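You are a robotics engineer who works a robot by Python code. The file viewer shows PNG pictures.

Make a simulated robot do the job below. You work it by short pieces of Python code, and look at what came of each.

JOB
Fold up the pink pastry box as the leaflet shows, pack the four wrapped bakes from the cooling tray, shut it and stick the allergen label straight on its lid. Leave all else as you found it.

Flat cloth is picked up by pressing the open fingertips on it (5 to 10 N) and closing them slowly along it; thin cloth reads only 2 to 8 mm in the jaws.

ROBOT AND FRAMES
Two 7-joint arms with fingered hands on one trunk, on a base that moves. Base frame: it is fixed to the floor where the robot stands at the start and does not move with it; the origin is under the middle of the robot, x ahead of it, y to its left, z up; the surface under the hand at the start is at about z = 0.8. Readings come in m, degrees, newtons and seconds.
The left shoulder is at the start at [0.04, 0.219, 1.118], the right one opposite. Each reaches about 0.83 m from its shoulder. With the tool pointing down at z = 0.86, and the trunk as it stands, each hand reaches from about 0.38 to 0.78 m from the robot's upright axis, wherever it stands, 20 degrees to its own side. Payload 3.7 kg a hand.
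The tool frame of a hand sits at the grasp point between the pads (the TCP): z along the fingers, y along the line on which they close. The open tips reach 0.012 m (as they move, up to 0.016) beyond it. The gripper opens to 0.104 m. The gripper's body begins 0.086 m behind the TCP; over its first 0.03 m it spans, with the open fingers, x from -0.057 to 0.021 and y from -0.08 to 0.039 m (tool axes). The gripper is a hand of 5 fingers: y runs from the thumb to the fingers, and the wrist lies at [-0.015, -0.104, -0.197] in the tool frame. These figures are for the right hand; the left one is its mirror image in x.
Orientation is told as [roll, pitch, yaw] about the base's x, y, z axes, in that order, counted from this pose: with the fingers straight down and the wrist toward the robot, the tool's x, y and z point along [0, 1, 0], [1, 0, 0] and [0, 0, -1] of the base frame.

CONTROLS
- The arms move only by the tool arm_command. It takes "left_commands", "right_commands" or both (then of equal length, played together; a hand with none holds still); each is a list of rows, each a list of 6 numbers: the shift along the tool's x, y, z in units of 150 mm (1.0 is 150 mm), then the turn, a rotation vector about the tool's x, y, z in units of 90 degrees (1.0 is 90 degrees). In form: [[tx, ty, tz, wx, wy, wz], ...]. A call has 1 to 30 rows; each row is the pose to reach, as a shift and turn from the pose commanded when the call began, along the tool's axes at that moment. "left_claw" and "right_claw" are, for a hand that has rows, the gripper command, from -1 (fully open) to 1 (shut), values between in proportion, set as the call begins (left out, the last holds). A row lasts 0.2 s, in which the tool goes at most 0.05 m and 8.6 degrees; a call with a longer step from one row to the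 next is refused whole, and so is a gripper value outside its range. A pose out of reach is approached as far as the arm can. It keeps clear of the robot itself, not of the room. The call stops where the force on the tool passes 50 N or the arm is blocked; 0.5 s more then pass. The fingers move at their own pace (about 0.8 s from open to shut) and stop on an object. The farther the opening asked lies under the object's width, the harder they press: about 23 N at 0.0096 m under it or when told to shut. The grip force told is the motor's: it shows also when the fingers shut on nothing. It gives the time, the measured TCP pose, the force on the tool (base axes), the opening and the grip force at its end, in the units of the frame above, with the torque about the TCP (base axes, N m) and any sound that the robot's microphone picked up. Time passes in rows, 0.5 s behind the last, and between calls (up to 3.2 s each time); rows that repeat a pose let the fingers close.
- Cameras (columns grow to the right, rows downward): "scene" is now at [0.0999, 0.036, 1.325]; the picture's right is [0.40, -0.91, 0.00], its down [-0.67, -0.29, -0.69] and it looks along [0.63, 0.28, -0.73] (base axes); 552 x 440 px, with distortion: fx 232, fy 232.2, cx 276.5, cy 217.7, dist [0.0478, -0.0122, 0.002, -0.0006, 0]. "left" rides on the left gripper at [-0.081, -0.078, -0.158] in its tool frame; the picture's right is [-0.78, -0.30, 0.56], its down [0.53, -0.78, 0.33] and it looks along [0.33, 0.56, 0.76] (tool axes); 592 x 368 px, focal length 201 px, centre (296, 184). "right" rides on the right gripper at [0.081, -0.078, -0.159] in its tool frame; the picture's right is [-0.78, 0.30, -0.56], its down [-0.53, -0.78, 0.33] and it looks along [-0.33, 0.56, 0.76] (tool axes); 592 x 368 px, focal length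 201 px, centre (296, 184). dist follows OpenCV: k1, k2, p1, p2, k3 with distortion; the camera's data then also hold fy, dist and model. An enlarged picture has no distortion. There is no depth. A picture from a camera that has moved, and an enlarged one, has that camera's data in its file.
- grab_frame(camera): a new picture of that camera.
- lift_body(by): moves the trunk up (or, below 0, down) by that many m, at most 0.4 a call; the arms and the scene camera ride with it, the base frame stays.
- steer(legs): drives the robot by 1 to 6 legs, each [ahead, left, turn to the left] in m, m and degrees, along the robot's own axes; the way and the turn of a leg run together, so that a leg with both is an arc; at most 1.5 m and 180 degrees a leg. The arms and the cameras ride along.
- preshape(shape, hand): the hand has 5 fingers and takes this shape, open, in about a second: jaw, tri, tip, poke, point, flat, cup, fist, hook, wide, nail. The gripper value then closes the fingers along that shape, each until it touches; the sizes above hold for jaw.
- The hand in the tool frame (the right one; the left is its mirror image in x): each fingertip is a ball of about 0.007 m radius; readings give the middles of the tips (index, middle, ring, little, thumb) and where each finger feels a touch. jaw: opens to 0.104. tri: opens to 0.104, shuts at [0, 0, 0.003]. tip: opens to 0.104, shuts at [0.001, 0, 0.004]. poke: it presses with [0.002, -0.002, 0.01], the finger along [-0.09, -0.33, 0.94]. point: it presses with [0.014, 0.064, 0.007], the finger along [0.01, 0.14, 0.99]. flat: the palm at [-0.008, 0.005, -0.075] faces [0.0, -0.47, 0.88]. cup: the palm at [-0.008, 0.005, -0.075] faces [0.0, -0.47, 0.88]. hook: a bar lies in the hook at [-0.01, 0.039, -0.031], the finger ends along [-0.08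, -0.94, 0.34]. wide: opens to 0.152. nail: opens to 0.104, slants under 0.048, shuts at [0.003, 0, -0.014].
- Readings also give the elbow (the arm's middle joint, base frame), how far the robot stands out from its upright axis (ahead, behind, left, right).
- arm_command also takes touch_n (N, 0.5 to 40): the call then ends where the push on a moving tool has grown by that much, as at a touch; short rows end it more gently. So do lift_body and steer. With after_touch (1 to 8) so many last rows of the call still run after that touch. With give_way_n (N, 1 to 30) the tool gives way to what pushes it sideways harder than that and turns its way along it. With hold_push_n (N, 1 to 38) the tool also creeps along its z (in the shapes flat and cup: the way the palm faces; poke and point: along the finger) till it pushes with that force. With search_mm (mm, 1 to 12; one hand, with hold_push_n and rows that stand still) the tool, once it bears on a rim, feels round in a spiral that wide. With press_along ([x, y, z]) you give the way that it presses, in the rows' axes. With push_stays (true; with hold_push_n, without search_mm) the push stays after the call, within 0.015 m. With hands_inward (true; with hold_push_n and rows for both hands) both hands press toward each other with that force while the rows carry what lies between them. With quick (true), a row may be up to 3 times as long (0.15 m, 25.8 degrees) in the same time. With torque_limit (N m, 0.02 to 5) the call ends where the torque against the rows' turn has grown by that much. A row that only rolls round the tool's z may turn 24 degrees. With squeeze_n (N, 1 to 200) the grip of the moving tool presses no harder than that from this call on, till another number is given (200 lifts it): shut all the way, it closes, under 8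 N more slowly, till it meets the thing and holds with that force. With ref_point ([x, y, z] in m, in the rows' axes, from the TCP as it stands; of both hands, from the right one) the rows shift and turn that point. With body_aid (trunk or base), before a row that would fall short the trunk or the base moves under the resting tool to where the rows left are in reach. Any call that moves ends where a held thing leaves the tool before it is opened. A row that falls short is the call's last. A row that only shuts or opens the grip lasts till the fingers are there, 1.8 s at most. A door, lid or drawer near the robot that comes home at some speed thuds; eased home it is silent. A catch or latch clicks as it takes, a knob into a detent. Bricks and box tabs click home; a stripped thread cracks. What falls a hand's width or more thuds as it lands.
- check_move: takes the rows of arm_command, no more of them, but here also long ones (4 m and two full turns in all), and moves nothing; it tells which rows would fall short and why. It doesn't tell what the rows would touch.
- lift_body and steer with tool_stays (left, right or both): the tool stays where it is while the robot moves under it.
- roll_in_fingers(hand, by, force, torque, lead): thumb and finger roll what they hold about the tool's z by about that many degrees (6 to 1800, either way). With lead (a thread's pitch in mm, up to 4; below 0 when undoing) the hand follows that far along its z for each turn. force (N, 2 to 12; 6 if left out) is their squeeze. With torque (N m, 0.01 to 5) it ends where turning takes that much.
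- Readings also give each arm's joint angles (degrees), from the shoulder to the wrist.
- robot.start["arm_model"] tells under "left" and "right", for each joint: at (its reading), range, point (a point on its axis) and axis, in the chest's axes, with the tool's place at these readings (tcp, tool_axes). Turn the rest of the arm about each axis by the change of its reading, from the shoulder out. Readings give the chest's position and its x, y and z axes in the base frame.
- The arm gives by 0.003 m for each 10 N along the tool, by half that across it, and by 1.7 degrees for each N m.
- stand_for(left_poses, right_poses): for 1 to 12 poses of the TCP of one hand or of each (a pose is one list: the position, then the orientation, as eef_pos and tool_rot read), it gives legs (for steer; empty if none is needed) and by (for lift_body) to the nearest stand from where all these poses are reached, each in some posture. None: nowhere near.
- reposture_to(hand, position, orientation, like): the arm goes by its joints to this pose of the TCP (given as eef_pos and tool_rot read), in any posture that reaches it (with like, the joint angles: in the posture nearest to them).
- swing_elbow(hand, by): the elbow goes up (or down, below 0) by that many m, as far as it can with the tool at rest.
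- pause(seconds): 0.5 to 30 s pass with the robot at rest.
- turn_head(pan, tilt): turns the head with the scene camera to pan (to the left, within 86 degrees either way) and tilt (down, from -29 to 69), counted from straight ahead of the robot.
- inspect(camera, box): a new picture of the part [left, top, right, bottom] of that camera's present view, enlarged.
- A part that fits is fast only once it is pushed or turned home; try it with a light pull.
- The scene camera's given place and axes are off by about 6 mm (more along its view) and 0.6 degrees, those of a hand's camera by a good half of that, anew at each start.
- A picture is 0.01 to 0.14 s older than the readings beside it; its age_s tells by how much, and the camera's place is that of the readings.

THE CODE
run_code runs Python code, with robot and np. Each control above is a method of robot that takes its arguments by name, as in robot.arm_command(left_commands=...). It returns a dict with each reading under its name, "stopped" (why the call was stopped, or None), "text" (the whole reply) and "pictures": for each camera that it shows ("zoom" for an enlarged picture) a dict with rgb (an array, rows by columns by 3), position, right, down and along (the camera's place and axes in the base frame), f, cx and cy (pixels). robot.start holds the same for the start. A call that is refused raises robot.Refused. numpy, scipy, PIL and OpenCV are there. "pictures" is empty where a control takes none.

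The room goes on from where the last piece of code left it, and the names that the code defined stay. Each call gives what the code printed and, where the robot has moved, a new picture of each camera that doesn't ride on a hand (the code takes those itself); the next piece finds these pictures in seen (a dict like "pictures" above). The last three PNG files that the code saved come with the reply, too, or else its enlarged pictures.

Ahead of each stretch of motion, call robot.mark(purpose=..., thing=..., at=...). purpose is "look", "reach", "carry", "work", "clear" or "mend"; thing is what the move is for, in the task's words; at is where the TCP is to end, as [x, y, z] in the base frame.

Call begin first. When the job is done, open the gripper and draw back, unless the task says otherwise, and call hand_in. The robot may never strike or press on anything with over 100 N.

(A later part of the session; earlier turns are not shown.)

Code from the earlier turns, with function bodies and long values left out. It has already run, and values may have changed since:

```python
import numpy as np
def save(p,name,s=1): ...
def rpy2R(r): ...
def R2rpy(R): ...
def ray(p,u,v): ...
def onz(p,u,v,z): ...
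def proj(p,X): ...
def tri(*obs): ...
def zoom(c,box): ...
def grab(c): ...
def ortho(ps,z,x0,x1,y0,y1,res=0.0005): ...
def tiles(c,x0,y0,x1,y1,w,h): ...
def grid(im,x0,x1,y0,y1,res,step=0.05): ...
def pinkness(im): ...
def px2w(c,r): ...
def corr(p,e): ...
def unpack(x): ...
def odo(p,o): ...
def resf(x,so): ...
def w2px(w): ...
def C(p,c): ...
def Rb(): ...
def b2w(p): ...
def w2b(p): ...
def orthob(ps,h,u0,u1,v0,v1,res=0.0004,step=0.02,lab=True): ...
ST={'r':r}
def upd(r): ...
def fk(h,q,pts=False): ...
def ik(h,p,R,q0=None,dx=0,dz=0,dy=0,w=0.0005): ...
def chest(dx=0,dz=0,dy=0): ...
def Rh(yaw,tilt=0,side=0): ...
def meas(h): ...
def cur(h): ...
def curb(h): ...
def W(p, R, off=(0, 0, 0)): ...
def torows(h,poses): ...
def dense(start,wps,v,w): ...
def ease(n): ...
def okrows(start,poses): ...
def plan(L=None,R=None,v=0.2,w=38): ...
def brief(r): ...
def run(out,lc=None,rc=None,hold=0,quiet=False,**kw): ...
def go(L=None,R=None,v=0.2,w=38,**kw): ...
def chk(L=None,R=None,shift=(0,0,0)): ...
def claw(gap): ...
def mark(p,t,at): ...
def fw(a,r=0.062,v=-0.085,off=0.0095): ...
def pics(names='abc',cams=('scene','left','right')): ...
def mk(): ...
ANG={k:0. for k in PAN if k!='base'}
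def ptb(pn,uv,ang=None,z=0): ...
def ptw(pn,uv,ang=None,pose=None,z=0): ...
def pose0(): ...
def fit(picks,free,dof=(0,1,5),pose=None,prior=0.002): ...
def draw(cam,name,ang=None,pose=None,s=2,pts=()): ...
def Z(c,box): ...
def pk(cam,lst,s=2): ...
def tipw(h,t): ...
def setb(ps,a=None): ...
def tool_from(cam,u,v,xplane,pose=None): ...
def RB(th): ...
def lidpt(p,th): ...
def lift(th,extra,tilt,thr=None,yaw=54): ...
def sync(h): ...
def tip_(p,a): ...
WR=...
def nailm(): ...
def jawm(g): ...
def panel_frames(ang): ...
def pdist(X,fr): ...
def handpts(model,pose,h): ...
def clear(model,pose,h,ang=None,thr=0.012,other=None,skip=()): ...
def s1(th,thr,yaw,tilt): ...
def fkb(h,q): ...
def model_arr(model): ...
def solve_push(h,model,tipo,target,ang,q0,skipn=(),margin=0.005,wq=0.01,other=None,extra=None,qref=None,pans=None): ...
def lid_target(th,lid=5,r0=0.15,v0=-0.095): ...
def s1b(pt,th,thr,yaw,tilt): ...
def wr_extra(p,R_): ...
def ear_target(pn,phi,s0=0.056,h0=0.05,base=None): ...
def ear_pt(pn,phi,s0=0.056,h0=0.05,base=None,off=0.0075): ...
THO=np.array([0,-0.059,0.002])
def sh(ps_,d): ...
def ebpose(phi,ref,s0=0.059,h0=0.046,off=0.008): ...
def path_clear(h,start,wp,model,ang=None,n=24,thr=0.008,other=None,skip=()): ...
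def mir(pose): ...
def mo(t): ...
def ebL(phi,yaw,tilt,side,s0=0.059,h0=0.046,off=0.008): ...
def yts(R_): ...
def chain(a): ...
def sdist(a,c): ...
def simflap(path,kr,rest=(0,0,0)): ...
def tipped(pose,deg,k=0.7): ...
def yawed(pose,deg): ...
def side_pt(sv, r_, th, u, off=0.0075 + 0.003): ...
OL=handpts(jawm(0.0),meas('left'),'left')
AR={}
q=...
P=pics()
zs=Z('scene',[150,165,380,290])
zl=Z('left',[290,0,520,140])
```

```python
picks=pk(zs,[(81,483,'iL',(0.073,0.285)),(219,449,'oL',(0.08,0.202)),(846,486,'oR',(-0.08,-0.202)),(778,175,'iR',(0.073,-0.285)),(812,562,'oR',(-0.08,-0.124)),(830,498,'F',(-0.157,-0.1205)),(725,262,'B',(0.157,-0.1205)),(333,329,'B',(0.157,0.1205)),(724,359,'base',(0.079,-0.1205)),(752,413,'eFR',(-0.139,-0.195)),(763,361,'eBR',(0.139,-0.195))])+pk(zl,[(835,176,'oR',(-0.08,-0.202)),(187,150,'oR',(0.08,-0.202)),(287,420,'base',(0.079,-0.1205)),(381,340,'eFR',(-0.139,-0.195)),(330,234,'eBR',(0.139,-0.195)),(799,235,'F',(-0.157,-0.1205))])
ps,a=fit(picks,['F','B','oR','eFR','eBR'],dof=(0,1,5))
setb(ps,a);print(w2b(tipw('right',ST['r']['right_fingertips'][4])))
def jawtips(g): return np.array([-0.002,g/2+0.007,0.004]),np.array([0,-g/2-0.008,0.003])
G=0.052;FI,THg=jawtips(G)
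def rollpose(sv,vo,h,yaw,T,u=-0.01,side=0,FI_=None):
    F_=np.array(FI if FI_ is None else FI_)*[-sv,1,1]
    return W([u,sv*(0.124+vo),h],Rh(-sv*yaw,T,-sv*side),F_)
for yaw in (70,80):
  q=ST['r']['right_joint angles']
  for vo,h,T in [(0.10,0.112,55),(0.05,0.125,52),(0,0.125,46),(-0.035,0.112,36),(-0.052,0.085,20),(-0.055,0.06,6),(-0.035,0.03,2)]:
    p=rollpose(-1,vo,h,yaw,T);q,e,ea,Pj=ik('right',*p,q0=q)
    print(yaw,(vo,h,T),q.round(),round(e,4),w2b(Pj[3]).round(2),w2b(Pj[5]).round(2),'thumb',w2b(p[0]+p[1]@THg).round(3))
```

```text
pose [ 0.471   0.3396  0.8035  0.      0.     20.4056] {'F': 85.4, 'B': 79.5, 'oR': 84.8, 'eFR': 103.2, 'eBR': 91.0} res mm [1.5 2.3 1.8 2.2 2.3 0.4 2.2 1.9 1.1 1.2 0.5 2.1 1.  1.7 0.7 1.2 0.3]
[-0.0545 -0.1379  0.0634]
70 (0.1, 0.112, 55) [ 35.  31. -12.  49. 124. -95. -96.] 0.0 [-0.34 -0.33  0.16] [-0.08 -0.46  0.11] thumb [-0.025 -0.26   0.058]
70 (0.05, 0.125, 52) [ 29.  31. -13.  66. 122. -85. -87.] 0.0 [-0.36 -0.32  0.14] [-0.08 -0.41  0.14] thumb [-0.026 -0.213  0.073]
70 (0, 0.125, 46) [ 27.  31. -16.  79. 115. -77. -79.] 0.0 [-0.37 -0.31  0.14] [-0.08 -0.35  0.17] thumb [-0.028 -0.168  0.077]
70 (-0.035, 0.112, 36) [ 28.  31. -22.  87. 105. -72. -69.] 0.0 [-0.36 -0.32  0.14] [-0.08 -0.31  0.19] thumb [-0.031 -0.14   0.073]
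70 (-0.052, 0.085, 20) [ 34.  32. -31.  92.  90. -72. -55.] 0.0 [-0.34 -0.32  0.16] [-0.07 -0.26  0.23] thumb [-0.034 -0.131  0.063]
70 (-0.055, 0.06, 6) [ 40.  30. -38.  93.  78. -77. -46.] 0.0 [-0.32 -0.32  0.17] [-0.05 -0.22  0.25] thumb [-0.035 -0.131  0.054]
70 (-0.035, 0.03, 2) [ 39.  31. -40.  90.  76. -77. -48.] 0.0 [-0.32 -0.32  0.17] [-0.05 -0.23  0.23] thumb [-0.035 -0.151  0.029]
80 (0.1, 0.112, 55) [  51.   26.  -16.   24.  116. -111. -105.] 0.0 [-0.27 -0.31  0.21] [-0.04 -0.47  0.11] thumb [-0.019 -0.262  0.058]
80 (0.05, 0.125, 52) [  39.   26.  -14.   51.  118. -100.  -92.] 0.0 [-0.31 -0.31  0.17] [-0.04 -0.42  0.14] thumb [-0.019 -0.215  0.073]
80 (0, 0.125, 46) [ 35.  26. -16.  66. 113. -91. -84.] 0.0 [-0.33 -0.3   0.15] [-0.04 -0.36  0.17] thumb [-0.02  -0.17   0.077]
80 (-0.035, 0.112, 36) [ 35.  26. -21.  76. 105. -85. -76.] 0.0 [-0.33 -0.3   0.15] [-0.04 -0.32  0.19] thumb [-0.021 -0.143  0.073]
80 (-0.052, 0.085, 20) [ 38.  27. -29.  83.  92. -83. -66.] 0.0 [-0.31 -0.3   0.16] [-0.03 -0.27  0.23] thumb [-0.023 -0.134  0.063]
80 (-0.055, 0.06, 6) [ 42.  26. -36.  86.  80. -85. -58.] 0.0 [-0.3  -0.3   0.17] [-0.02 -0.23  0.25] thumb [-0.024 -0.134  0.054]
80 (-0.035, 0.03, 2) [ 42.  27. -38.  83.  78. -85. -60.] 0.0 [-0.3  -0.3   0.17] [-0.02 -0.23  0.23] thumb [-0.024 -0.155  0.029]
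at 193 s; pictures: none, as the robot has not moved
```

```python
sync('right')
sb=[W(side_pt(-1,0.068,68,-0.052),Rh(31,74),THO),W(side_pt(-1,0.076,48,-0.055),Rh(34,73),THO),W([-0.052,-0.124-0.115,0.058],Rh(45,69),THO)]
pre=rollpose(-1,0.125,0.088,64,57,u=-0.018)
via=rollpose(-1,0.135,0.125,57,61,u=-0.025)
for k,p in zip((68,53,53),sb): print(clear(jawm(0.104),p,'right',{'oR':k},thr=0.012))
for k in (45,53,60):
    print('rest',k);path_clear('right',sb[-1],[via,pre],lambda s:jawm(max(G,0.104-0.15*s)),{'oR':k},thr=0.010,n=14)
q=ST['r']['right_joint angles']
for p in sb+[via,pre]:
    q,e,ea,Pj=ik('right',*p,q0=q);print(q.round(),round(e,4),w2b(Pj[3]).round(2),w2b(Pj[5]).round(2),Pj[5].round(2))
print(clear(jawm(G),pre,'right',{'oR':53},thr=0.03))
chk(R=sb+[via,pre])
```

```text
{'thD/oR': -1, 'thP/oR': 6, 'thD/sR': 4, 'thP/sR': 6, 'hand/iR': 10, 'thD/iR': 8, 'thP/iR': 7}
{'thD/oR': 6, 'thD/sR': 6, 'thP/sR': 10, 'thD/iR': 9, 'thP/iR': 10}
{}
rest 45
 0.69 [-0.037 -0.274  0.095] {'ixD/iR': 10}
 0.77 [-0.036 -0.274  0.089] {'ixD/iR': 6}
 0.85 [-0.034 -0.273  0.081] {'ixD/iR': 5}
 0.92 [-0.032 -0.271  0.072] {'ixD/iR': 8}
rest 53
rest 60
[  -7.   14.    3.  100.  129.  -46. -105.] 0.0 [-0.5  -0.2   0.07] [-0.22 -0.28  0.07] [0.36 0.   0.87]
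[  -5.   17.    4.   96.  132.  -52. -104.] 0.0 [-0.5  -0.22  0.07] [-0.22 -0.31  0.06] [ 0.38 -0.02  0.87]
[  6.  28.   3.  83. 135. -65. -97.] 0.0 [-0.46 -0.29  0.1 ] [-0.18 -0.39  0.09] [ 0.44 -0.09  0.89]
[ 21.  35.  -4.  62. 132. -84. -95.] 0.0 [-0.4  -0.33  0.14] [-0.15 -0.47  0.1 ] [ 0.5  -0.15  0.91]
[  31.   33.  -11.   47.  127.  -93. -101.] 0.0 [-0.36 -0.33  0.15] [-0.11 -0.47  0.08] [ 0.53 -0.14  0.89]
{'thD/table': 28}
every row is in reach
right fingertips at the last pose, as now bent (base frame): [[0.534, 0.113, 0.912], [0.551, 0.113, 0.913], [0.568, 0.108, 0.915], [0.581, 0.09, 0.922], [0.533, 0.05, 0.818]]
at 196 s; pictures: scene
```

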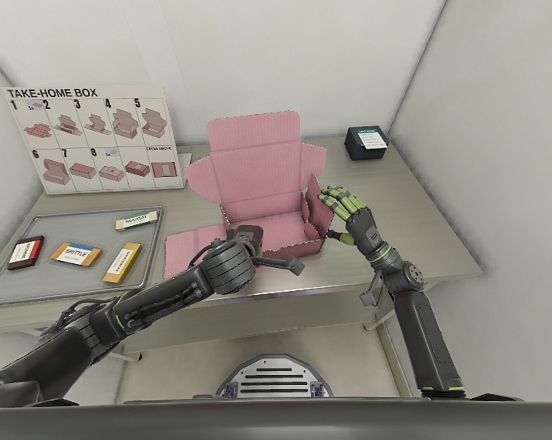

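```python
mark('reach','inner right wall of the box',pre[0])
r=go(R=sb,v=0.12,quiet=True)
P=pics();draw(P['r'],'c.png',{**ANG,'oR':53});draw(P['s'],'a.png',{**ANG,'oR':53})
```

```text
at 199 s; pictures: scene, b.png, c.png, a.png
```

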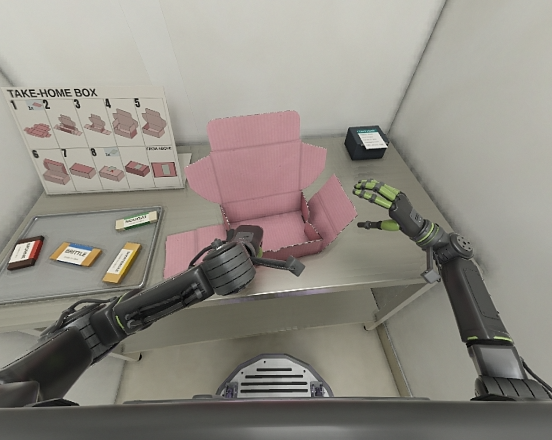

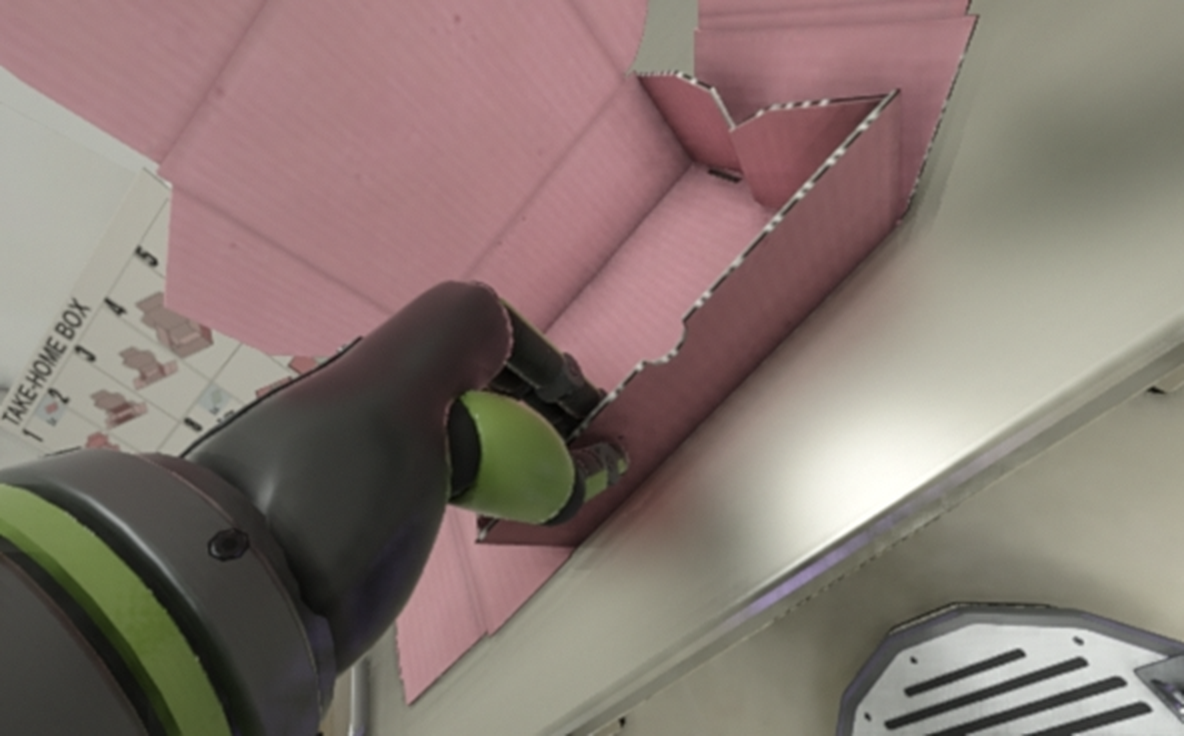

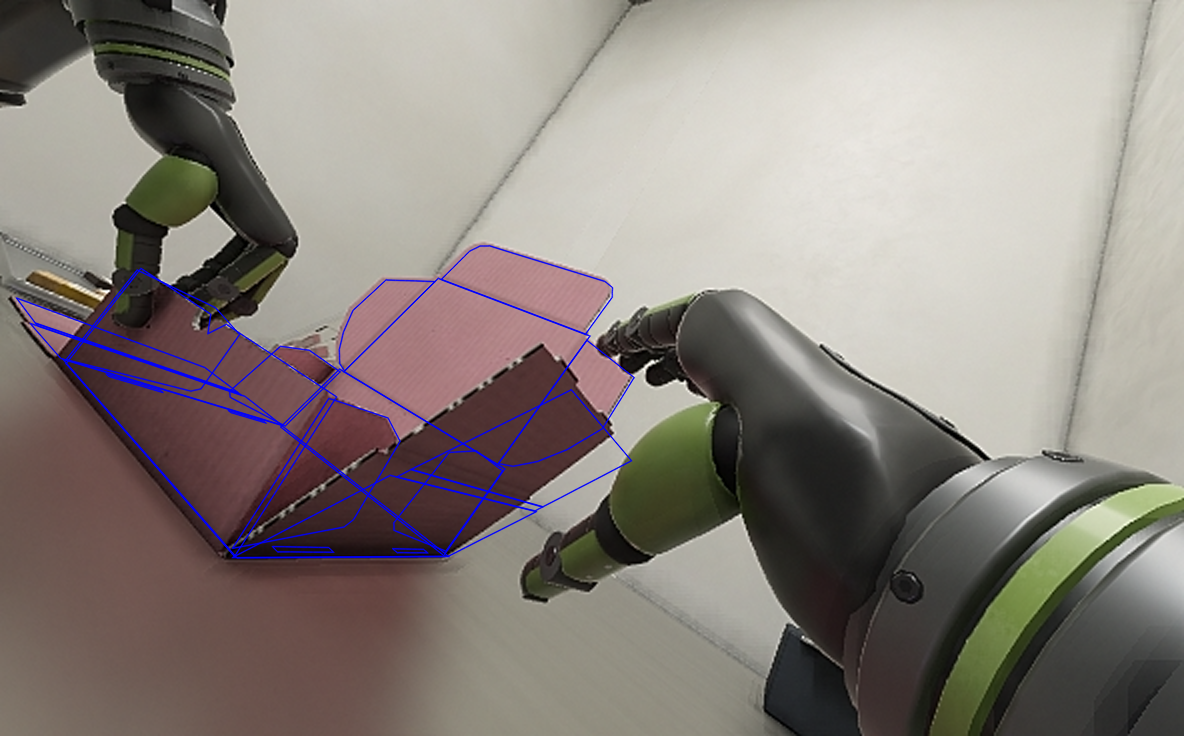

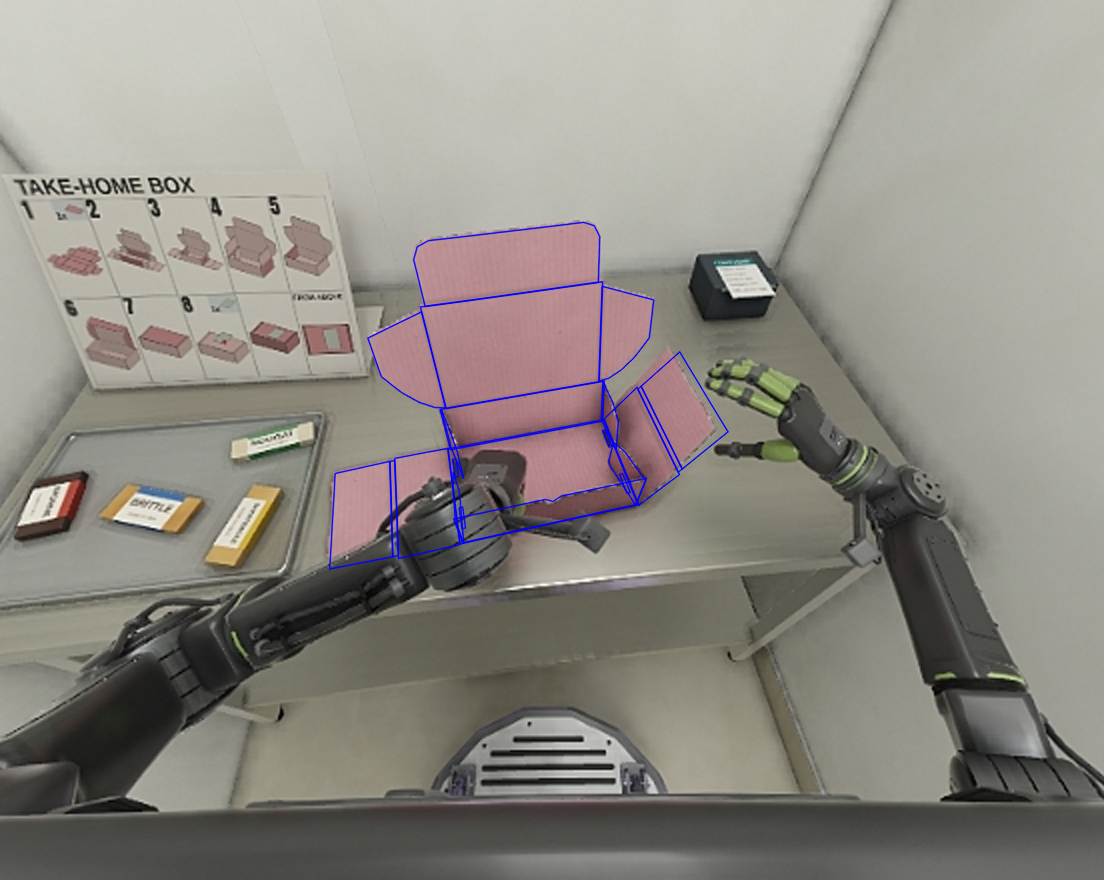

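```python
ANG['oR']=61.
pathB=[(0.098,0.112),(0.05,0.122),(0.005,0.125),(-0.033,0.113),(-0.053,0.088)]
for kr in (0.05,0.15,0.33): print(kr,[(list(a.astype(int).tolist()),float(r_)) for a,r_ in simflap(pathB,kr,(61,0,0))])
via=rollpose(-1,0.108,0.142,54,62,u=-0.028)
pre=rollpose(-1,0.098,0.114,62,56,u=-0.02)
RO=[rollpose(-1,0.05,0.122,68,52,u=-0.012),rollpose(-1,0.005,0.125,73,46,u=-0.006),rollpose(-1,-0.033,0.113,78,36,u=-0.004),rollpose(-1,-0.053,0.088,82,21,u=-0.004)]
path_clear('right',cur('right'),[via,pre],lambda s:jawm(max(G,0.104-0.15*s)),thr=0.010,n=14)
OL=handpts(jawm(0.0),meas('left'),'left')
for p,an in zip(RO,[(72,2,2),(88,8,8),(90,28,28),(90,46,46)]): print(clear(jawm(G),p,'right',dict(zip(['oR','sR','iR'],an)),other=OL))
chk(R=[via,pre]+RO)
```

```text
0.05 [([62, 13, 12], 0.048), ([64, 35, 31], 0.057), ([63, 49, 45], 0.075), ([63, 59, 55], 0.086)]
0.15 [([65, 10, 9], 0.048), ([69, 30, 27], 0.051), ([68, 46, 42], 0.069), ([67, 57, 54], 0.08)]
0.33 [([67, 7, 6], 0.047), ([77, 22, 19], 0.044), ([78, 40, 36], 0.055), ([74, 55, 51], 0.07)]
{'ixD/iR': 1, 'miD/iR': 7}
{'ixD/iR': 1, 'miD/iR': 6}
{'thD/oR': 10, 'thD/sR': 10, 'ixD/iR': -2, 'miD/iR': 0, 'riD/iR': 6}
{'thD/oR': -1, 'thP/oR': 11, 'thD/sR': 3, 'thP/sR': 11, 'thD/iR': 10, 'ixD/iR': -1, 'miD/iR': -1, 'riD/iR': 2}
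every row is in reach
right fingertips at the last pose, as now bent (base frame): [[0.48, 0.292, 0.901], [0.496, 0.297, 0.901], [0.513, 0.299, 0.905], [0.529, 0.294, 0.92], [0.509, 0.186, 0.86]]
at 201 s; pictures: scene
```

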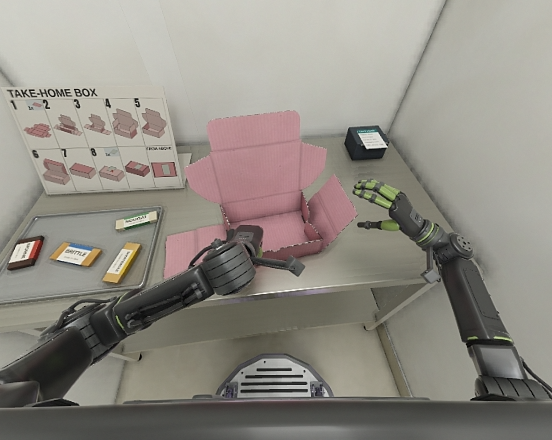

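```python
RO=[rollpose(-1,0.052,0.117,66,57,u=-0.012),rollpose(-1,0.010,0.117,71,56,u=-0.006),rollpose(-1,-0.029,0.108,76,47,u=-0.003),rollpose(-1,-0.050,0.088,81,28,u=-0.003)]
for p in RO: print(w2b(p[0]+p[1]@THg).round(3))
chk(R=[via,pre]+RO)
mark('reach','inner right wall of the box',pre[0])
r=go(R=[via,pre],rc=claw(G),v=0.10,quiet=True)
print(r['stopped'],r['right_finger_gap'])
if not r['stopped']:
    mark('work','inner right wall of the box (roll over)',RO[-1][0])
    r=go(R=RO,v=0.07,w=25)
P=pics()
zs=Z('scene',[250,160,380,275]);save(zs,'a.png',2)
```

```text
[-0.029 -0.209  0.061]
[-0.02  -0.17   0.062]
[-0.016 -0.14   0.06 ]
[-0.014 -0.133  0.057]
every row is in reach
right fingertips at the last pose, as now bent (base frame): [[0.482, 0.289, 0.904], [0.499, 0.293, 0.904], [0.516, 0.295, 0.907], [0.532, 0.287, 0.922], [0.509, 0.188, 0.849]]
None 0.0476
t=207.3 stopped=None
 l p=[-0.0811  0.054   0.056 ] rpy=[  0.5  -5.  -17.5] F=[1.7 0.1 8.1] gap=0.0001 gf=19.8 q=[  28   23  -60  131    0 -102   60]
 r p=[-0.0091 -0.1035  0.078 ] rpy=[ -0.2 -28.5  81. ] F=[-0.5 -1.6  3.1] gap=0.0520 gf=0.0 q=[ 40  30 -34  77 106 -79 -74]
 # left_touch: [[-0.0072, -0.0003, 0.0041], [0.0092, -0.0051, 0.0032], -, -, [0.001, -0.0052, 0.0025]]
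 # right_touch: [-, [-0.0084, 0.0326, 0.0119], -, -, -]
 # right joints allow a turn about the tool's z of: [220.0, -110.0]
at 207 s; pictures: scene, b.png, c.png, a.png
```

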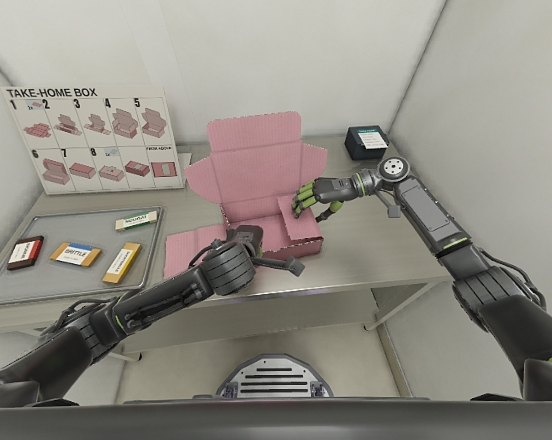

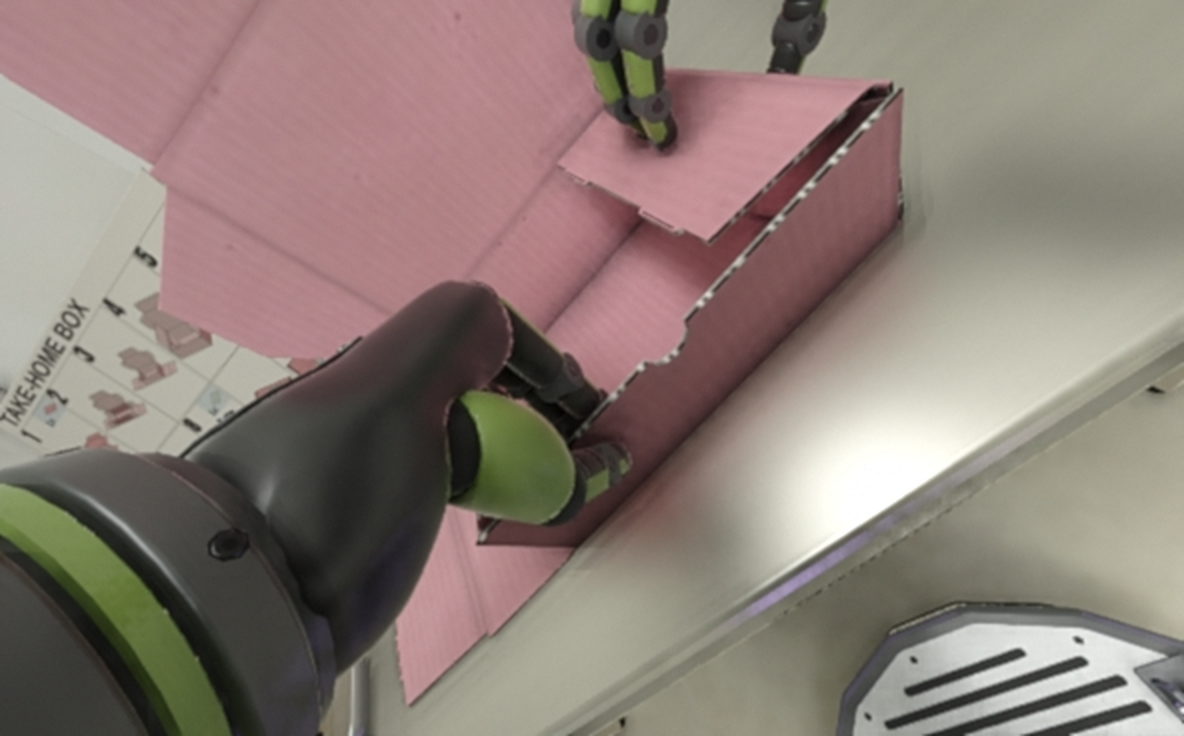

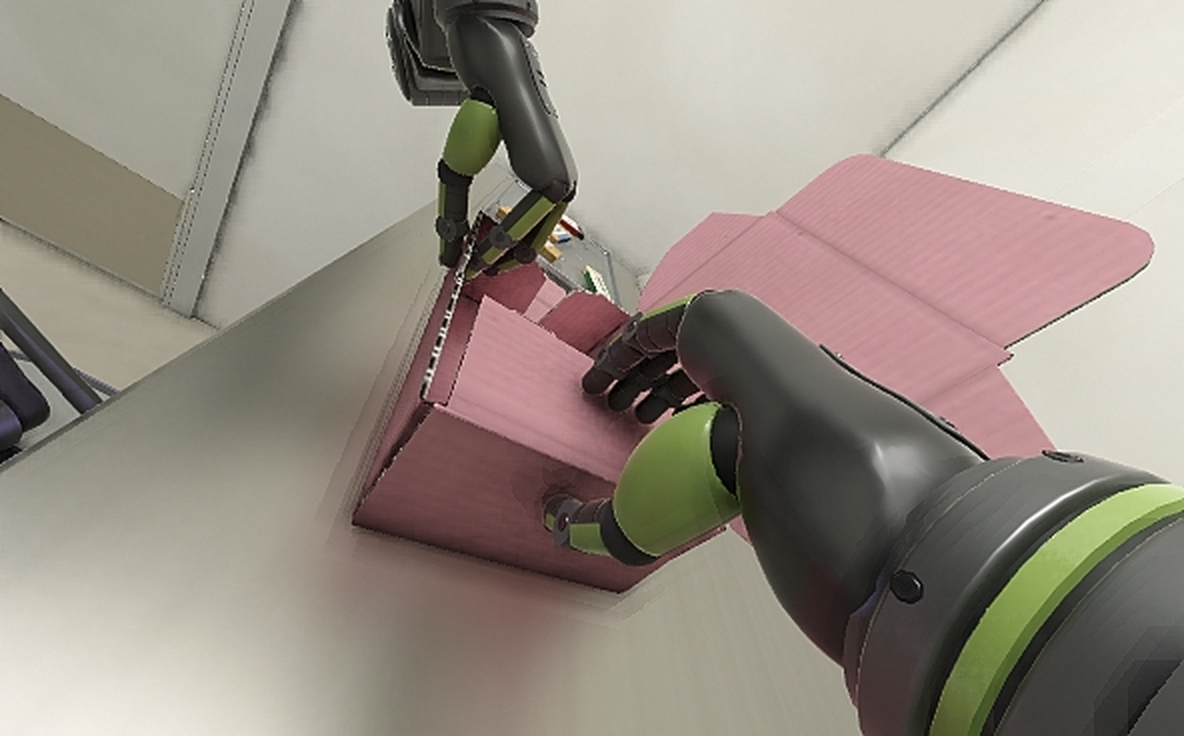

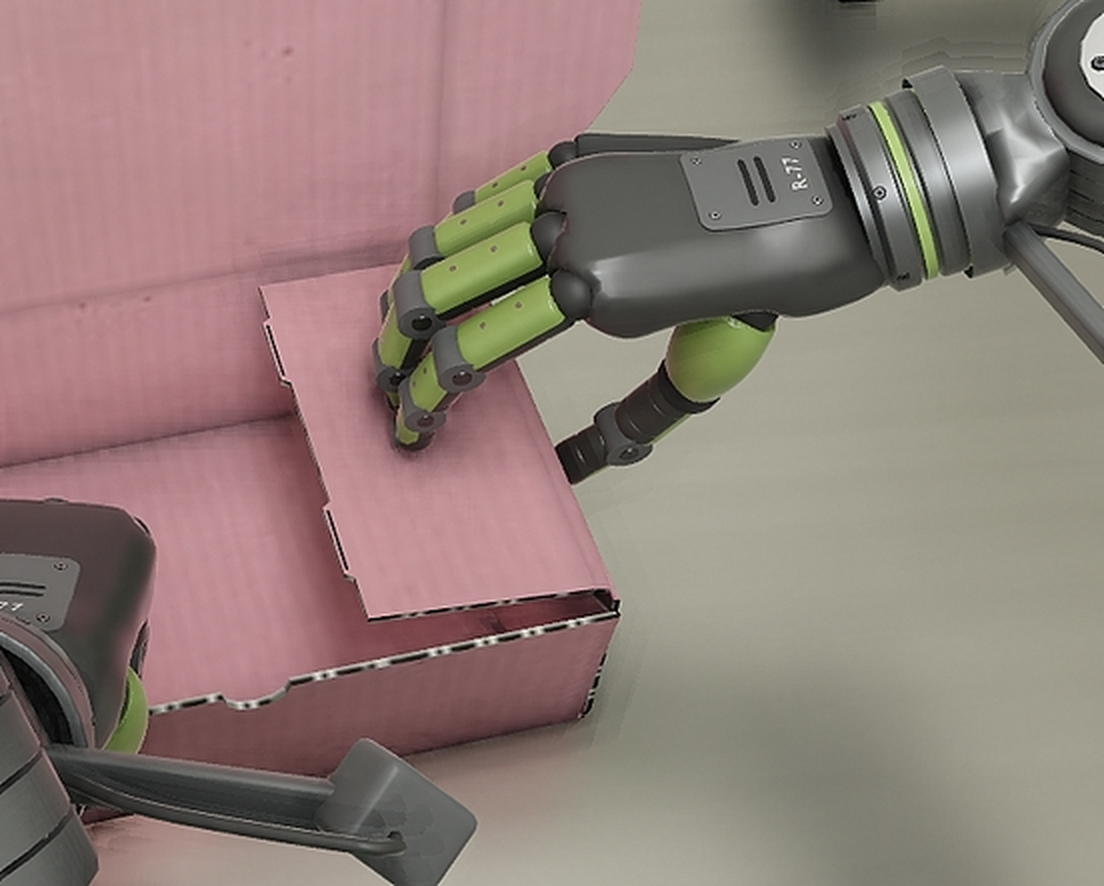

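```python
zl=Z('left',[260,0,490,140]);save(zl,'b.png',2)
zr=Z('right',[160,130,380,305]);save(zr,'c.png',2)
print(ST['r']['right_fingertips'],w2b(tipw('right',ST['r']['right_fingertips'][4])),w2b(tipw('right',ST['r']['right_fingertips'][1])))
```

```text
[[0.0065, 0.0335, 0.0037], [-0.0111, 0.0331, 0.0044], [-0.0279, 0.0342, 0.0017], [-0.0421, 0.0357, -0.0116], [-0.0004, -0.0338, 0.003]] [-0.0131 -0.1315  0.0592] [ 0.0068 -0.0744  0.09  ]
at 207 s; pictures: b.png, c.png
```

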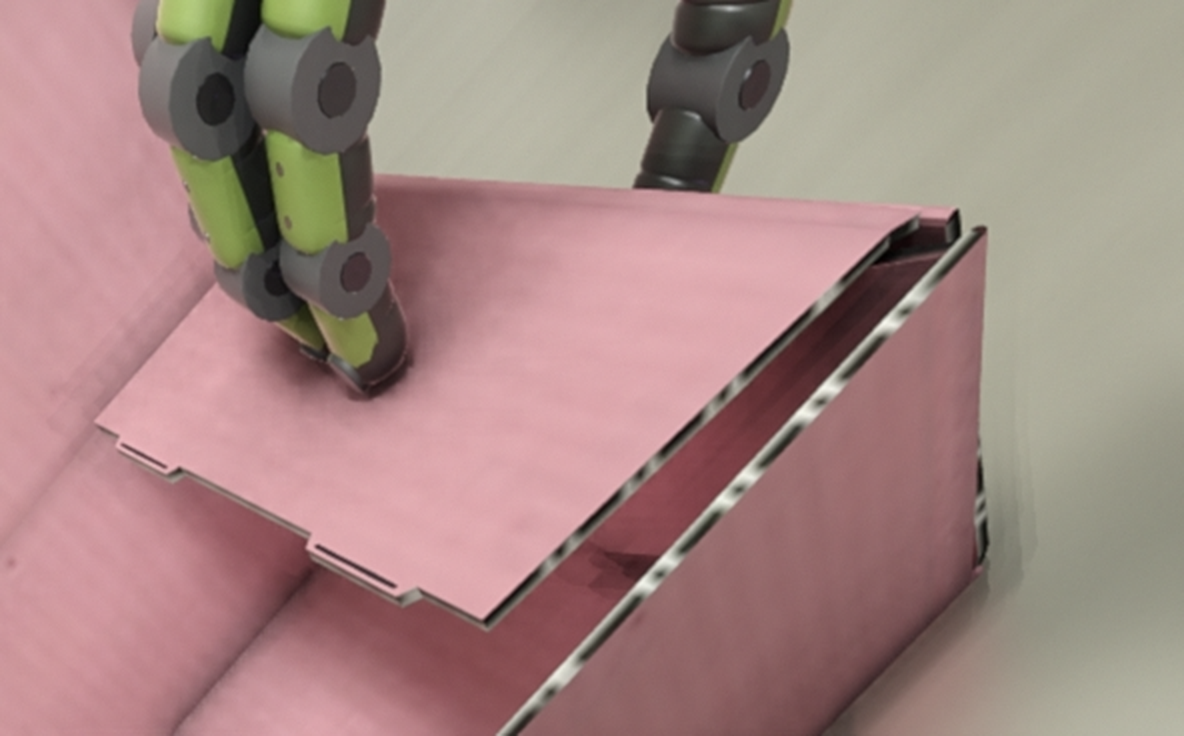

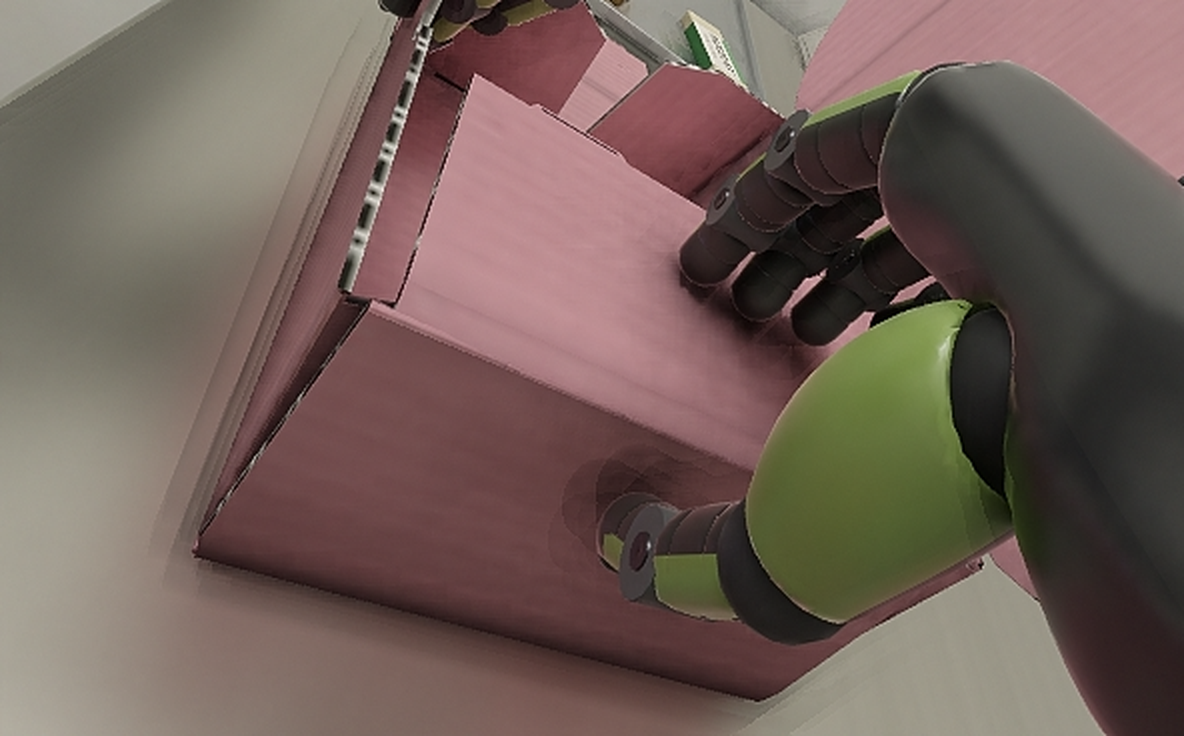

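```python
picks=pk(zs,[(261,287,'iR',(0.073,-0.285)),(369,619,'iR',(-0.073,-0.285)),(619,606,'F',(-0.157,-0.1205)),(585,714,'oR',(-0.08,-0.124))])+pk(zl,[(98,426,'iR',(0.073,-0.285)),(487,624,'iR',(-0.073,-0.285)),(978,227,'F',(-0.157,-0.1205)),(952,213,'oR',(-0.08,-0.202))])+pk(zr,[(472,75,'iR',(-0.073,-0.285)),(368,301,'oR',(-0.08,-0.202)),(347,291,'F',(-0.157,-0.1205)),(200,548,'oR',(-0.08,-0.124)),(762,690,'oR',(0.08,-0.124))])
ANG.update(oR=90,sR=45,iR=45)
ps,a=fit(picks,['F','oR','sR','iR'],dof=(0,1,5))
draw(zr,'c.png',a,ps);draw(zs,'a.png',a,ps)
```

```text
pose [ 0.4673  0.3405  0.8035  0.      0.     20.9479] {'F': 85.0, 'oR': 90.5, 'sR': 65.9, 'iR': 17.7} res mm [1.6 1.3 3.1 2.6 1.9 1.4 1.9 1.8 1.5 3.3 2.5 2.5 2. ]
at 207 s; pictures: c.png, a.png
```

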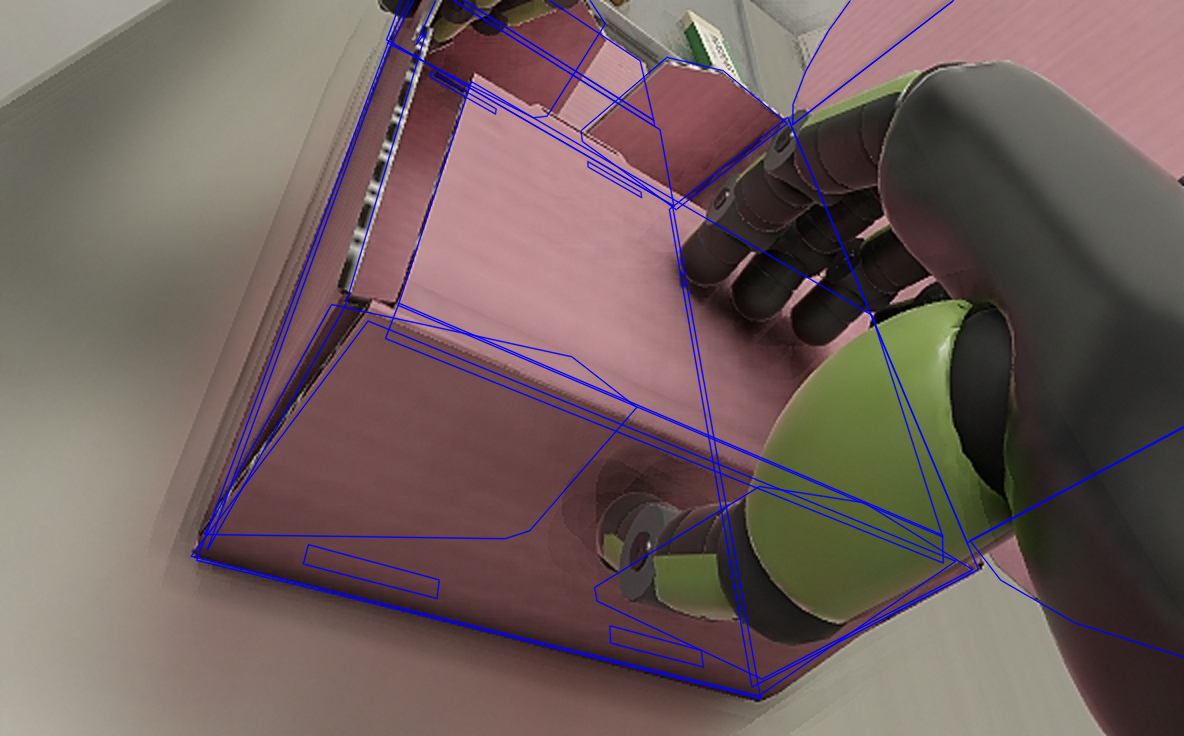

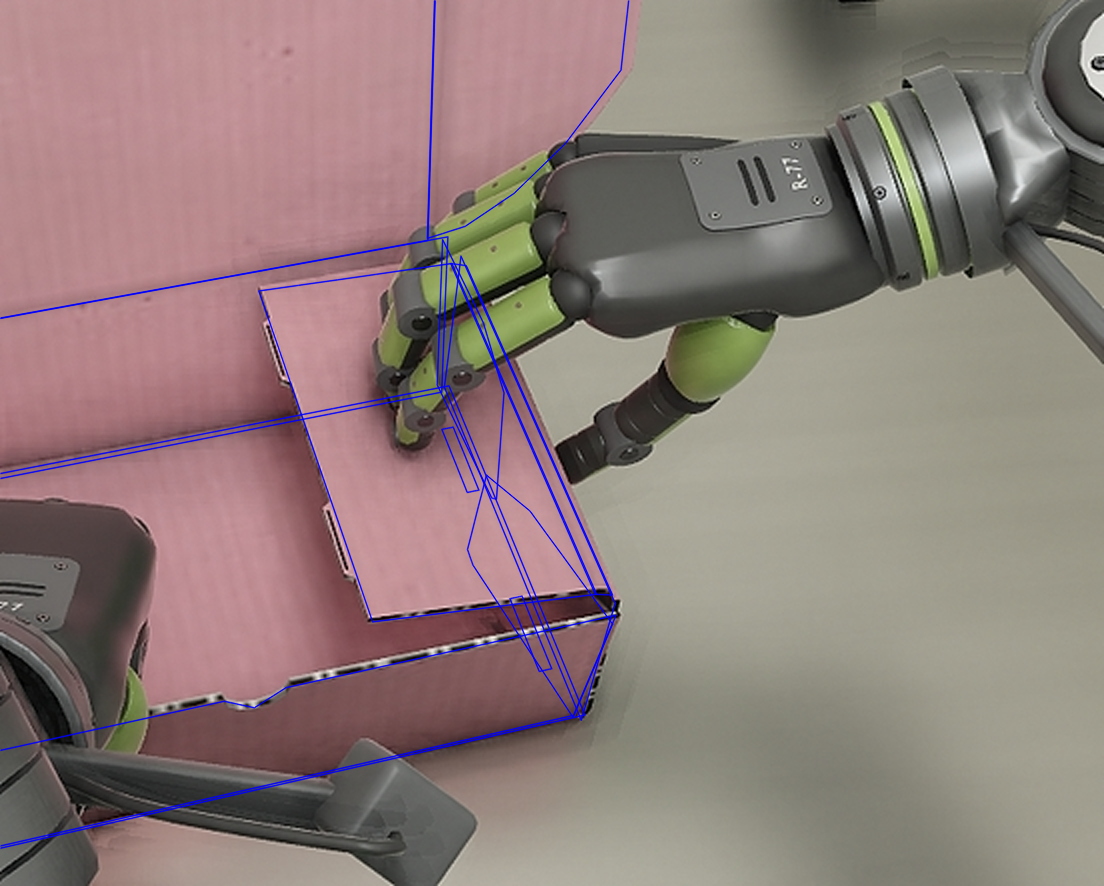

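```python
setb(ps,a);sync('right');sync('left')
R2=[rollpose(-1,-0.054,0.066,84,13,u=0.0),rollpose(-1,-0.055,0.05,85,6,u=0.0),rollpose(-1,-0.0555,0.036,86,3,u=0.0)]
for p,an in zip(R2,[(90,70,42),(90,80,50),(90,85,54)]): print(w2b(p[0]+p[1]@THg).round(4),clear(jawm(G),p,'right',dict(zip(['oR','sR','iR'],an)),other=OL))
L2=sh(cur('left'),(0.004,0,0))
chk(R=R2)
mark('work','inner right wall of the box (roll over)',R2[-1][0])
r=go(L=[L2],R=R2,v=0.045,w=20)
P=pics()
zs=Z('scene',[250,160,380,275]);save(zs,'a.png',2)
zl=Z('left',[260,0,490,140]);save(zl,'b.png',2)
```

```text
[-0.0088 -0.1349  0.0519] {'thD/oR': 0, 'thP/oR': 8, 'thD/sR': 9, 'thP/sR': 8, 'ixD/iR': -3, 'miD/iR': -4, 'riD/iR': -1, 'liD/iR': 9}
[-0.0078 -0.1353  0.044 ] {'thD/oR': 1, 'thP/oR': 5, 'thD/sR': 9, 'thP/sR': 5, 'thP/iR': 12, 'ixD/iR': 1, 'miD/iR': 0, 'riD/iR': 2, 'liD/iR': 10}
[-0.0067 -0.1352  0.0335] {'thD/oR': 1, 'thP/oR': 3, 'thenar/oR': 7, 'thP/sR': 3, 'thenar/sR': 7, 'thP/iR': 10, 'thenar/iR': 10, 'ixD/iR': 1, 'miD/iR': 0, 'riD/iR': 1, 'liD/iR': 9}
every row is in reach
right fingertips at the last pose, as now bent (base frame): [[0.484, 0.274, 0.839], [0.5, 0.279, 0.839], [0.516, 0.285, 0.842], [0.53, 0.29, 0.855], [0.509, 0.212, 0.837]]
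t=209.4 stopped=None
 l p=[-0.0749  0.0525  0.0549] rpy=[  0.6  -4.9 -18.1] F=[-1.2  0.3  7.2] gap=0.0001 gf=20.3 q=[  29   23  -60  130    0 -102   59]
 r p=[-0.0046 -0.1001  0.0397] rpy=[-0.2 -3.  86. ] F=[-0.1  0.5  2.8] gap=0.0524 gf=0.1 q=[ 49  27 -48  79  86 -82 -64]
 # left_touch: [[-0.0073, -0.0003, 0.0039], [0.0087, -0.0047, 0.003], -, -, [0.0016, -0.0057, 0.0029]]
 # right_touch: [-, [-0.0147, 0.0313, 0.0108], -, -, -]
 # left joints allow a turn about the tool's z of: [260.0, -20.0]
 # right joints allow a turn about the tool's z of: [140.0, -120.0]
at 210 s; pictures: scene, c.png, a.png, b.png
```

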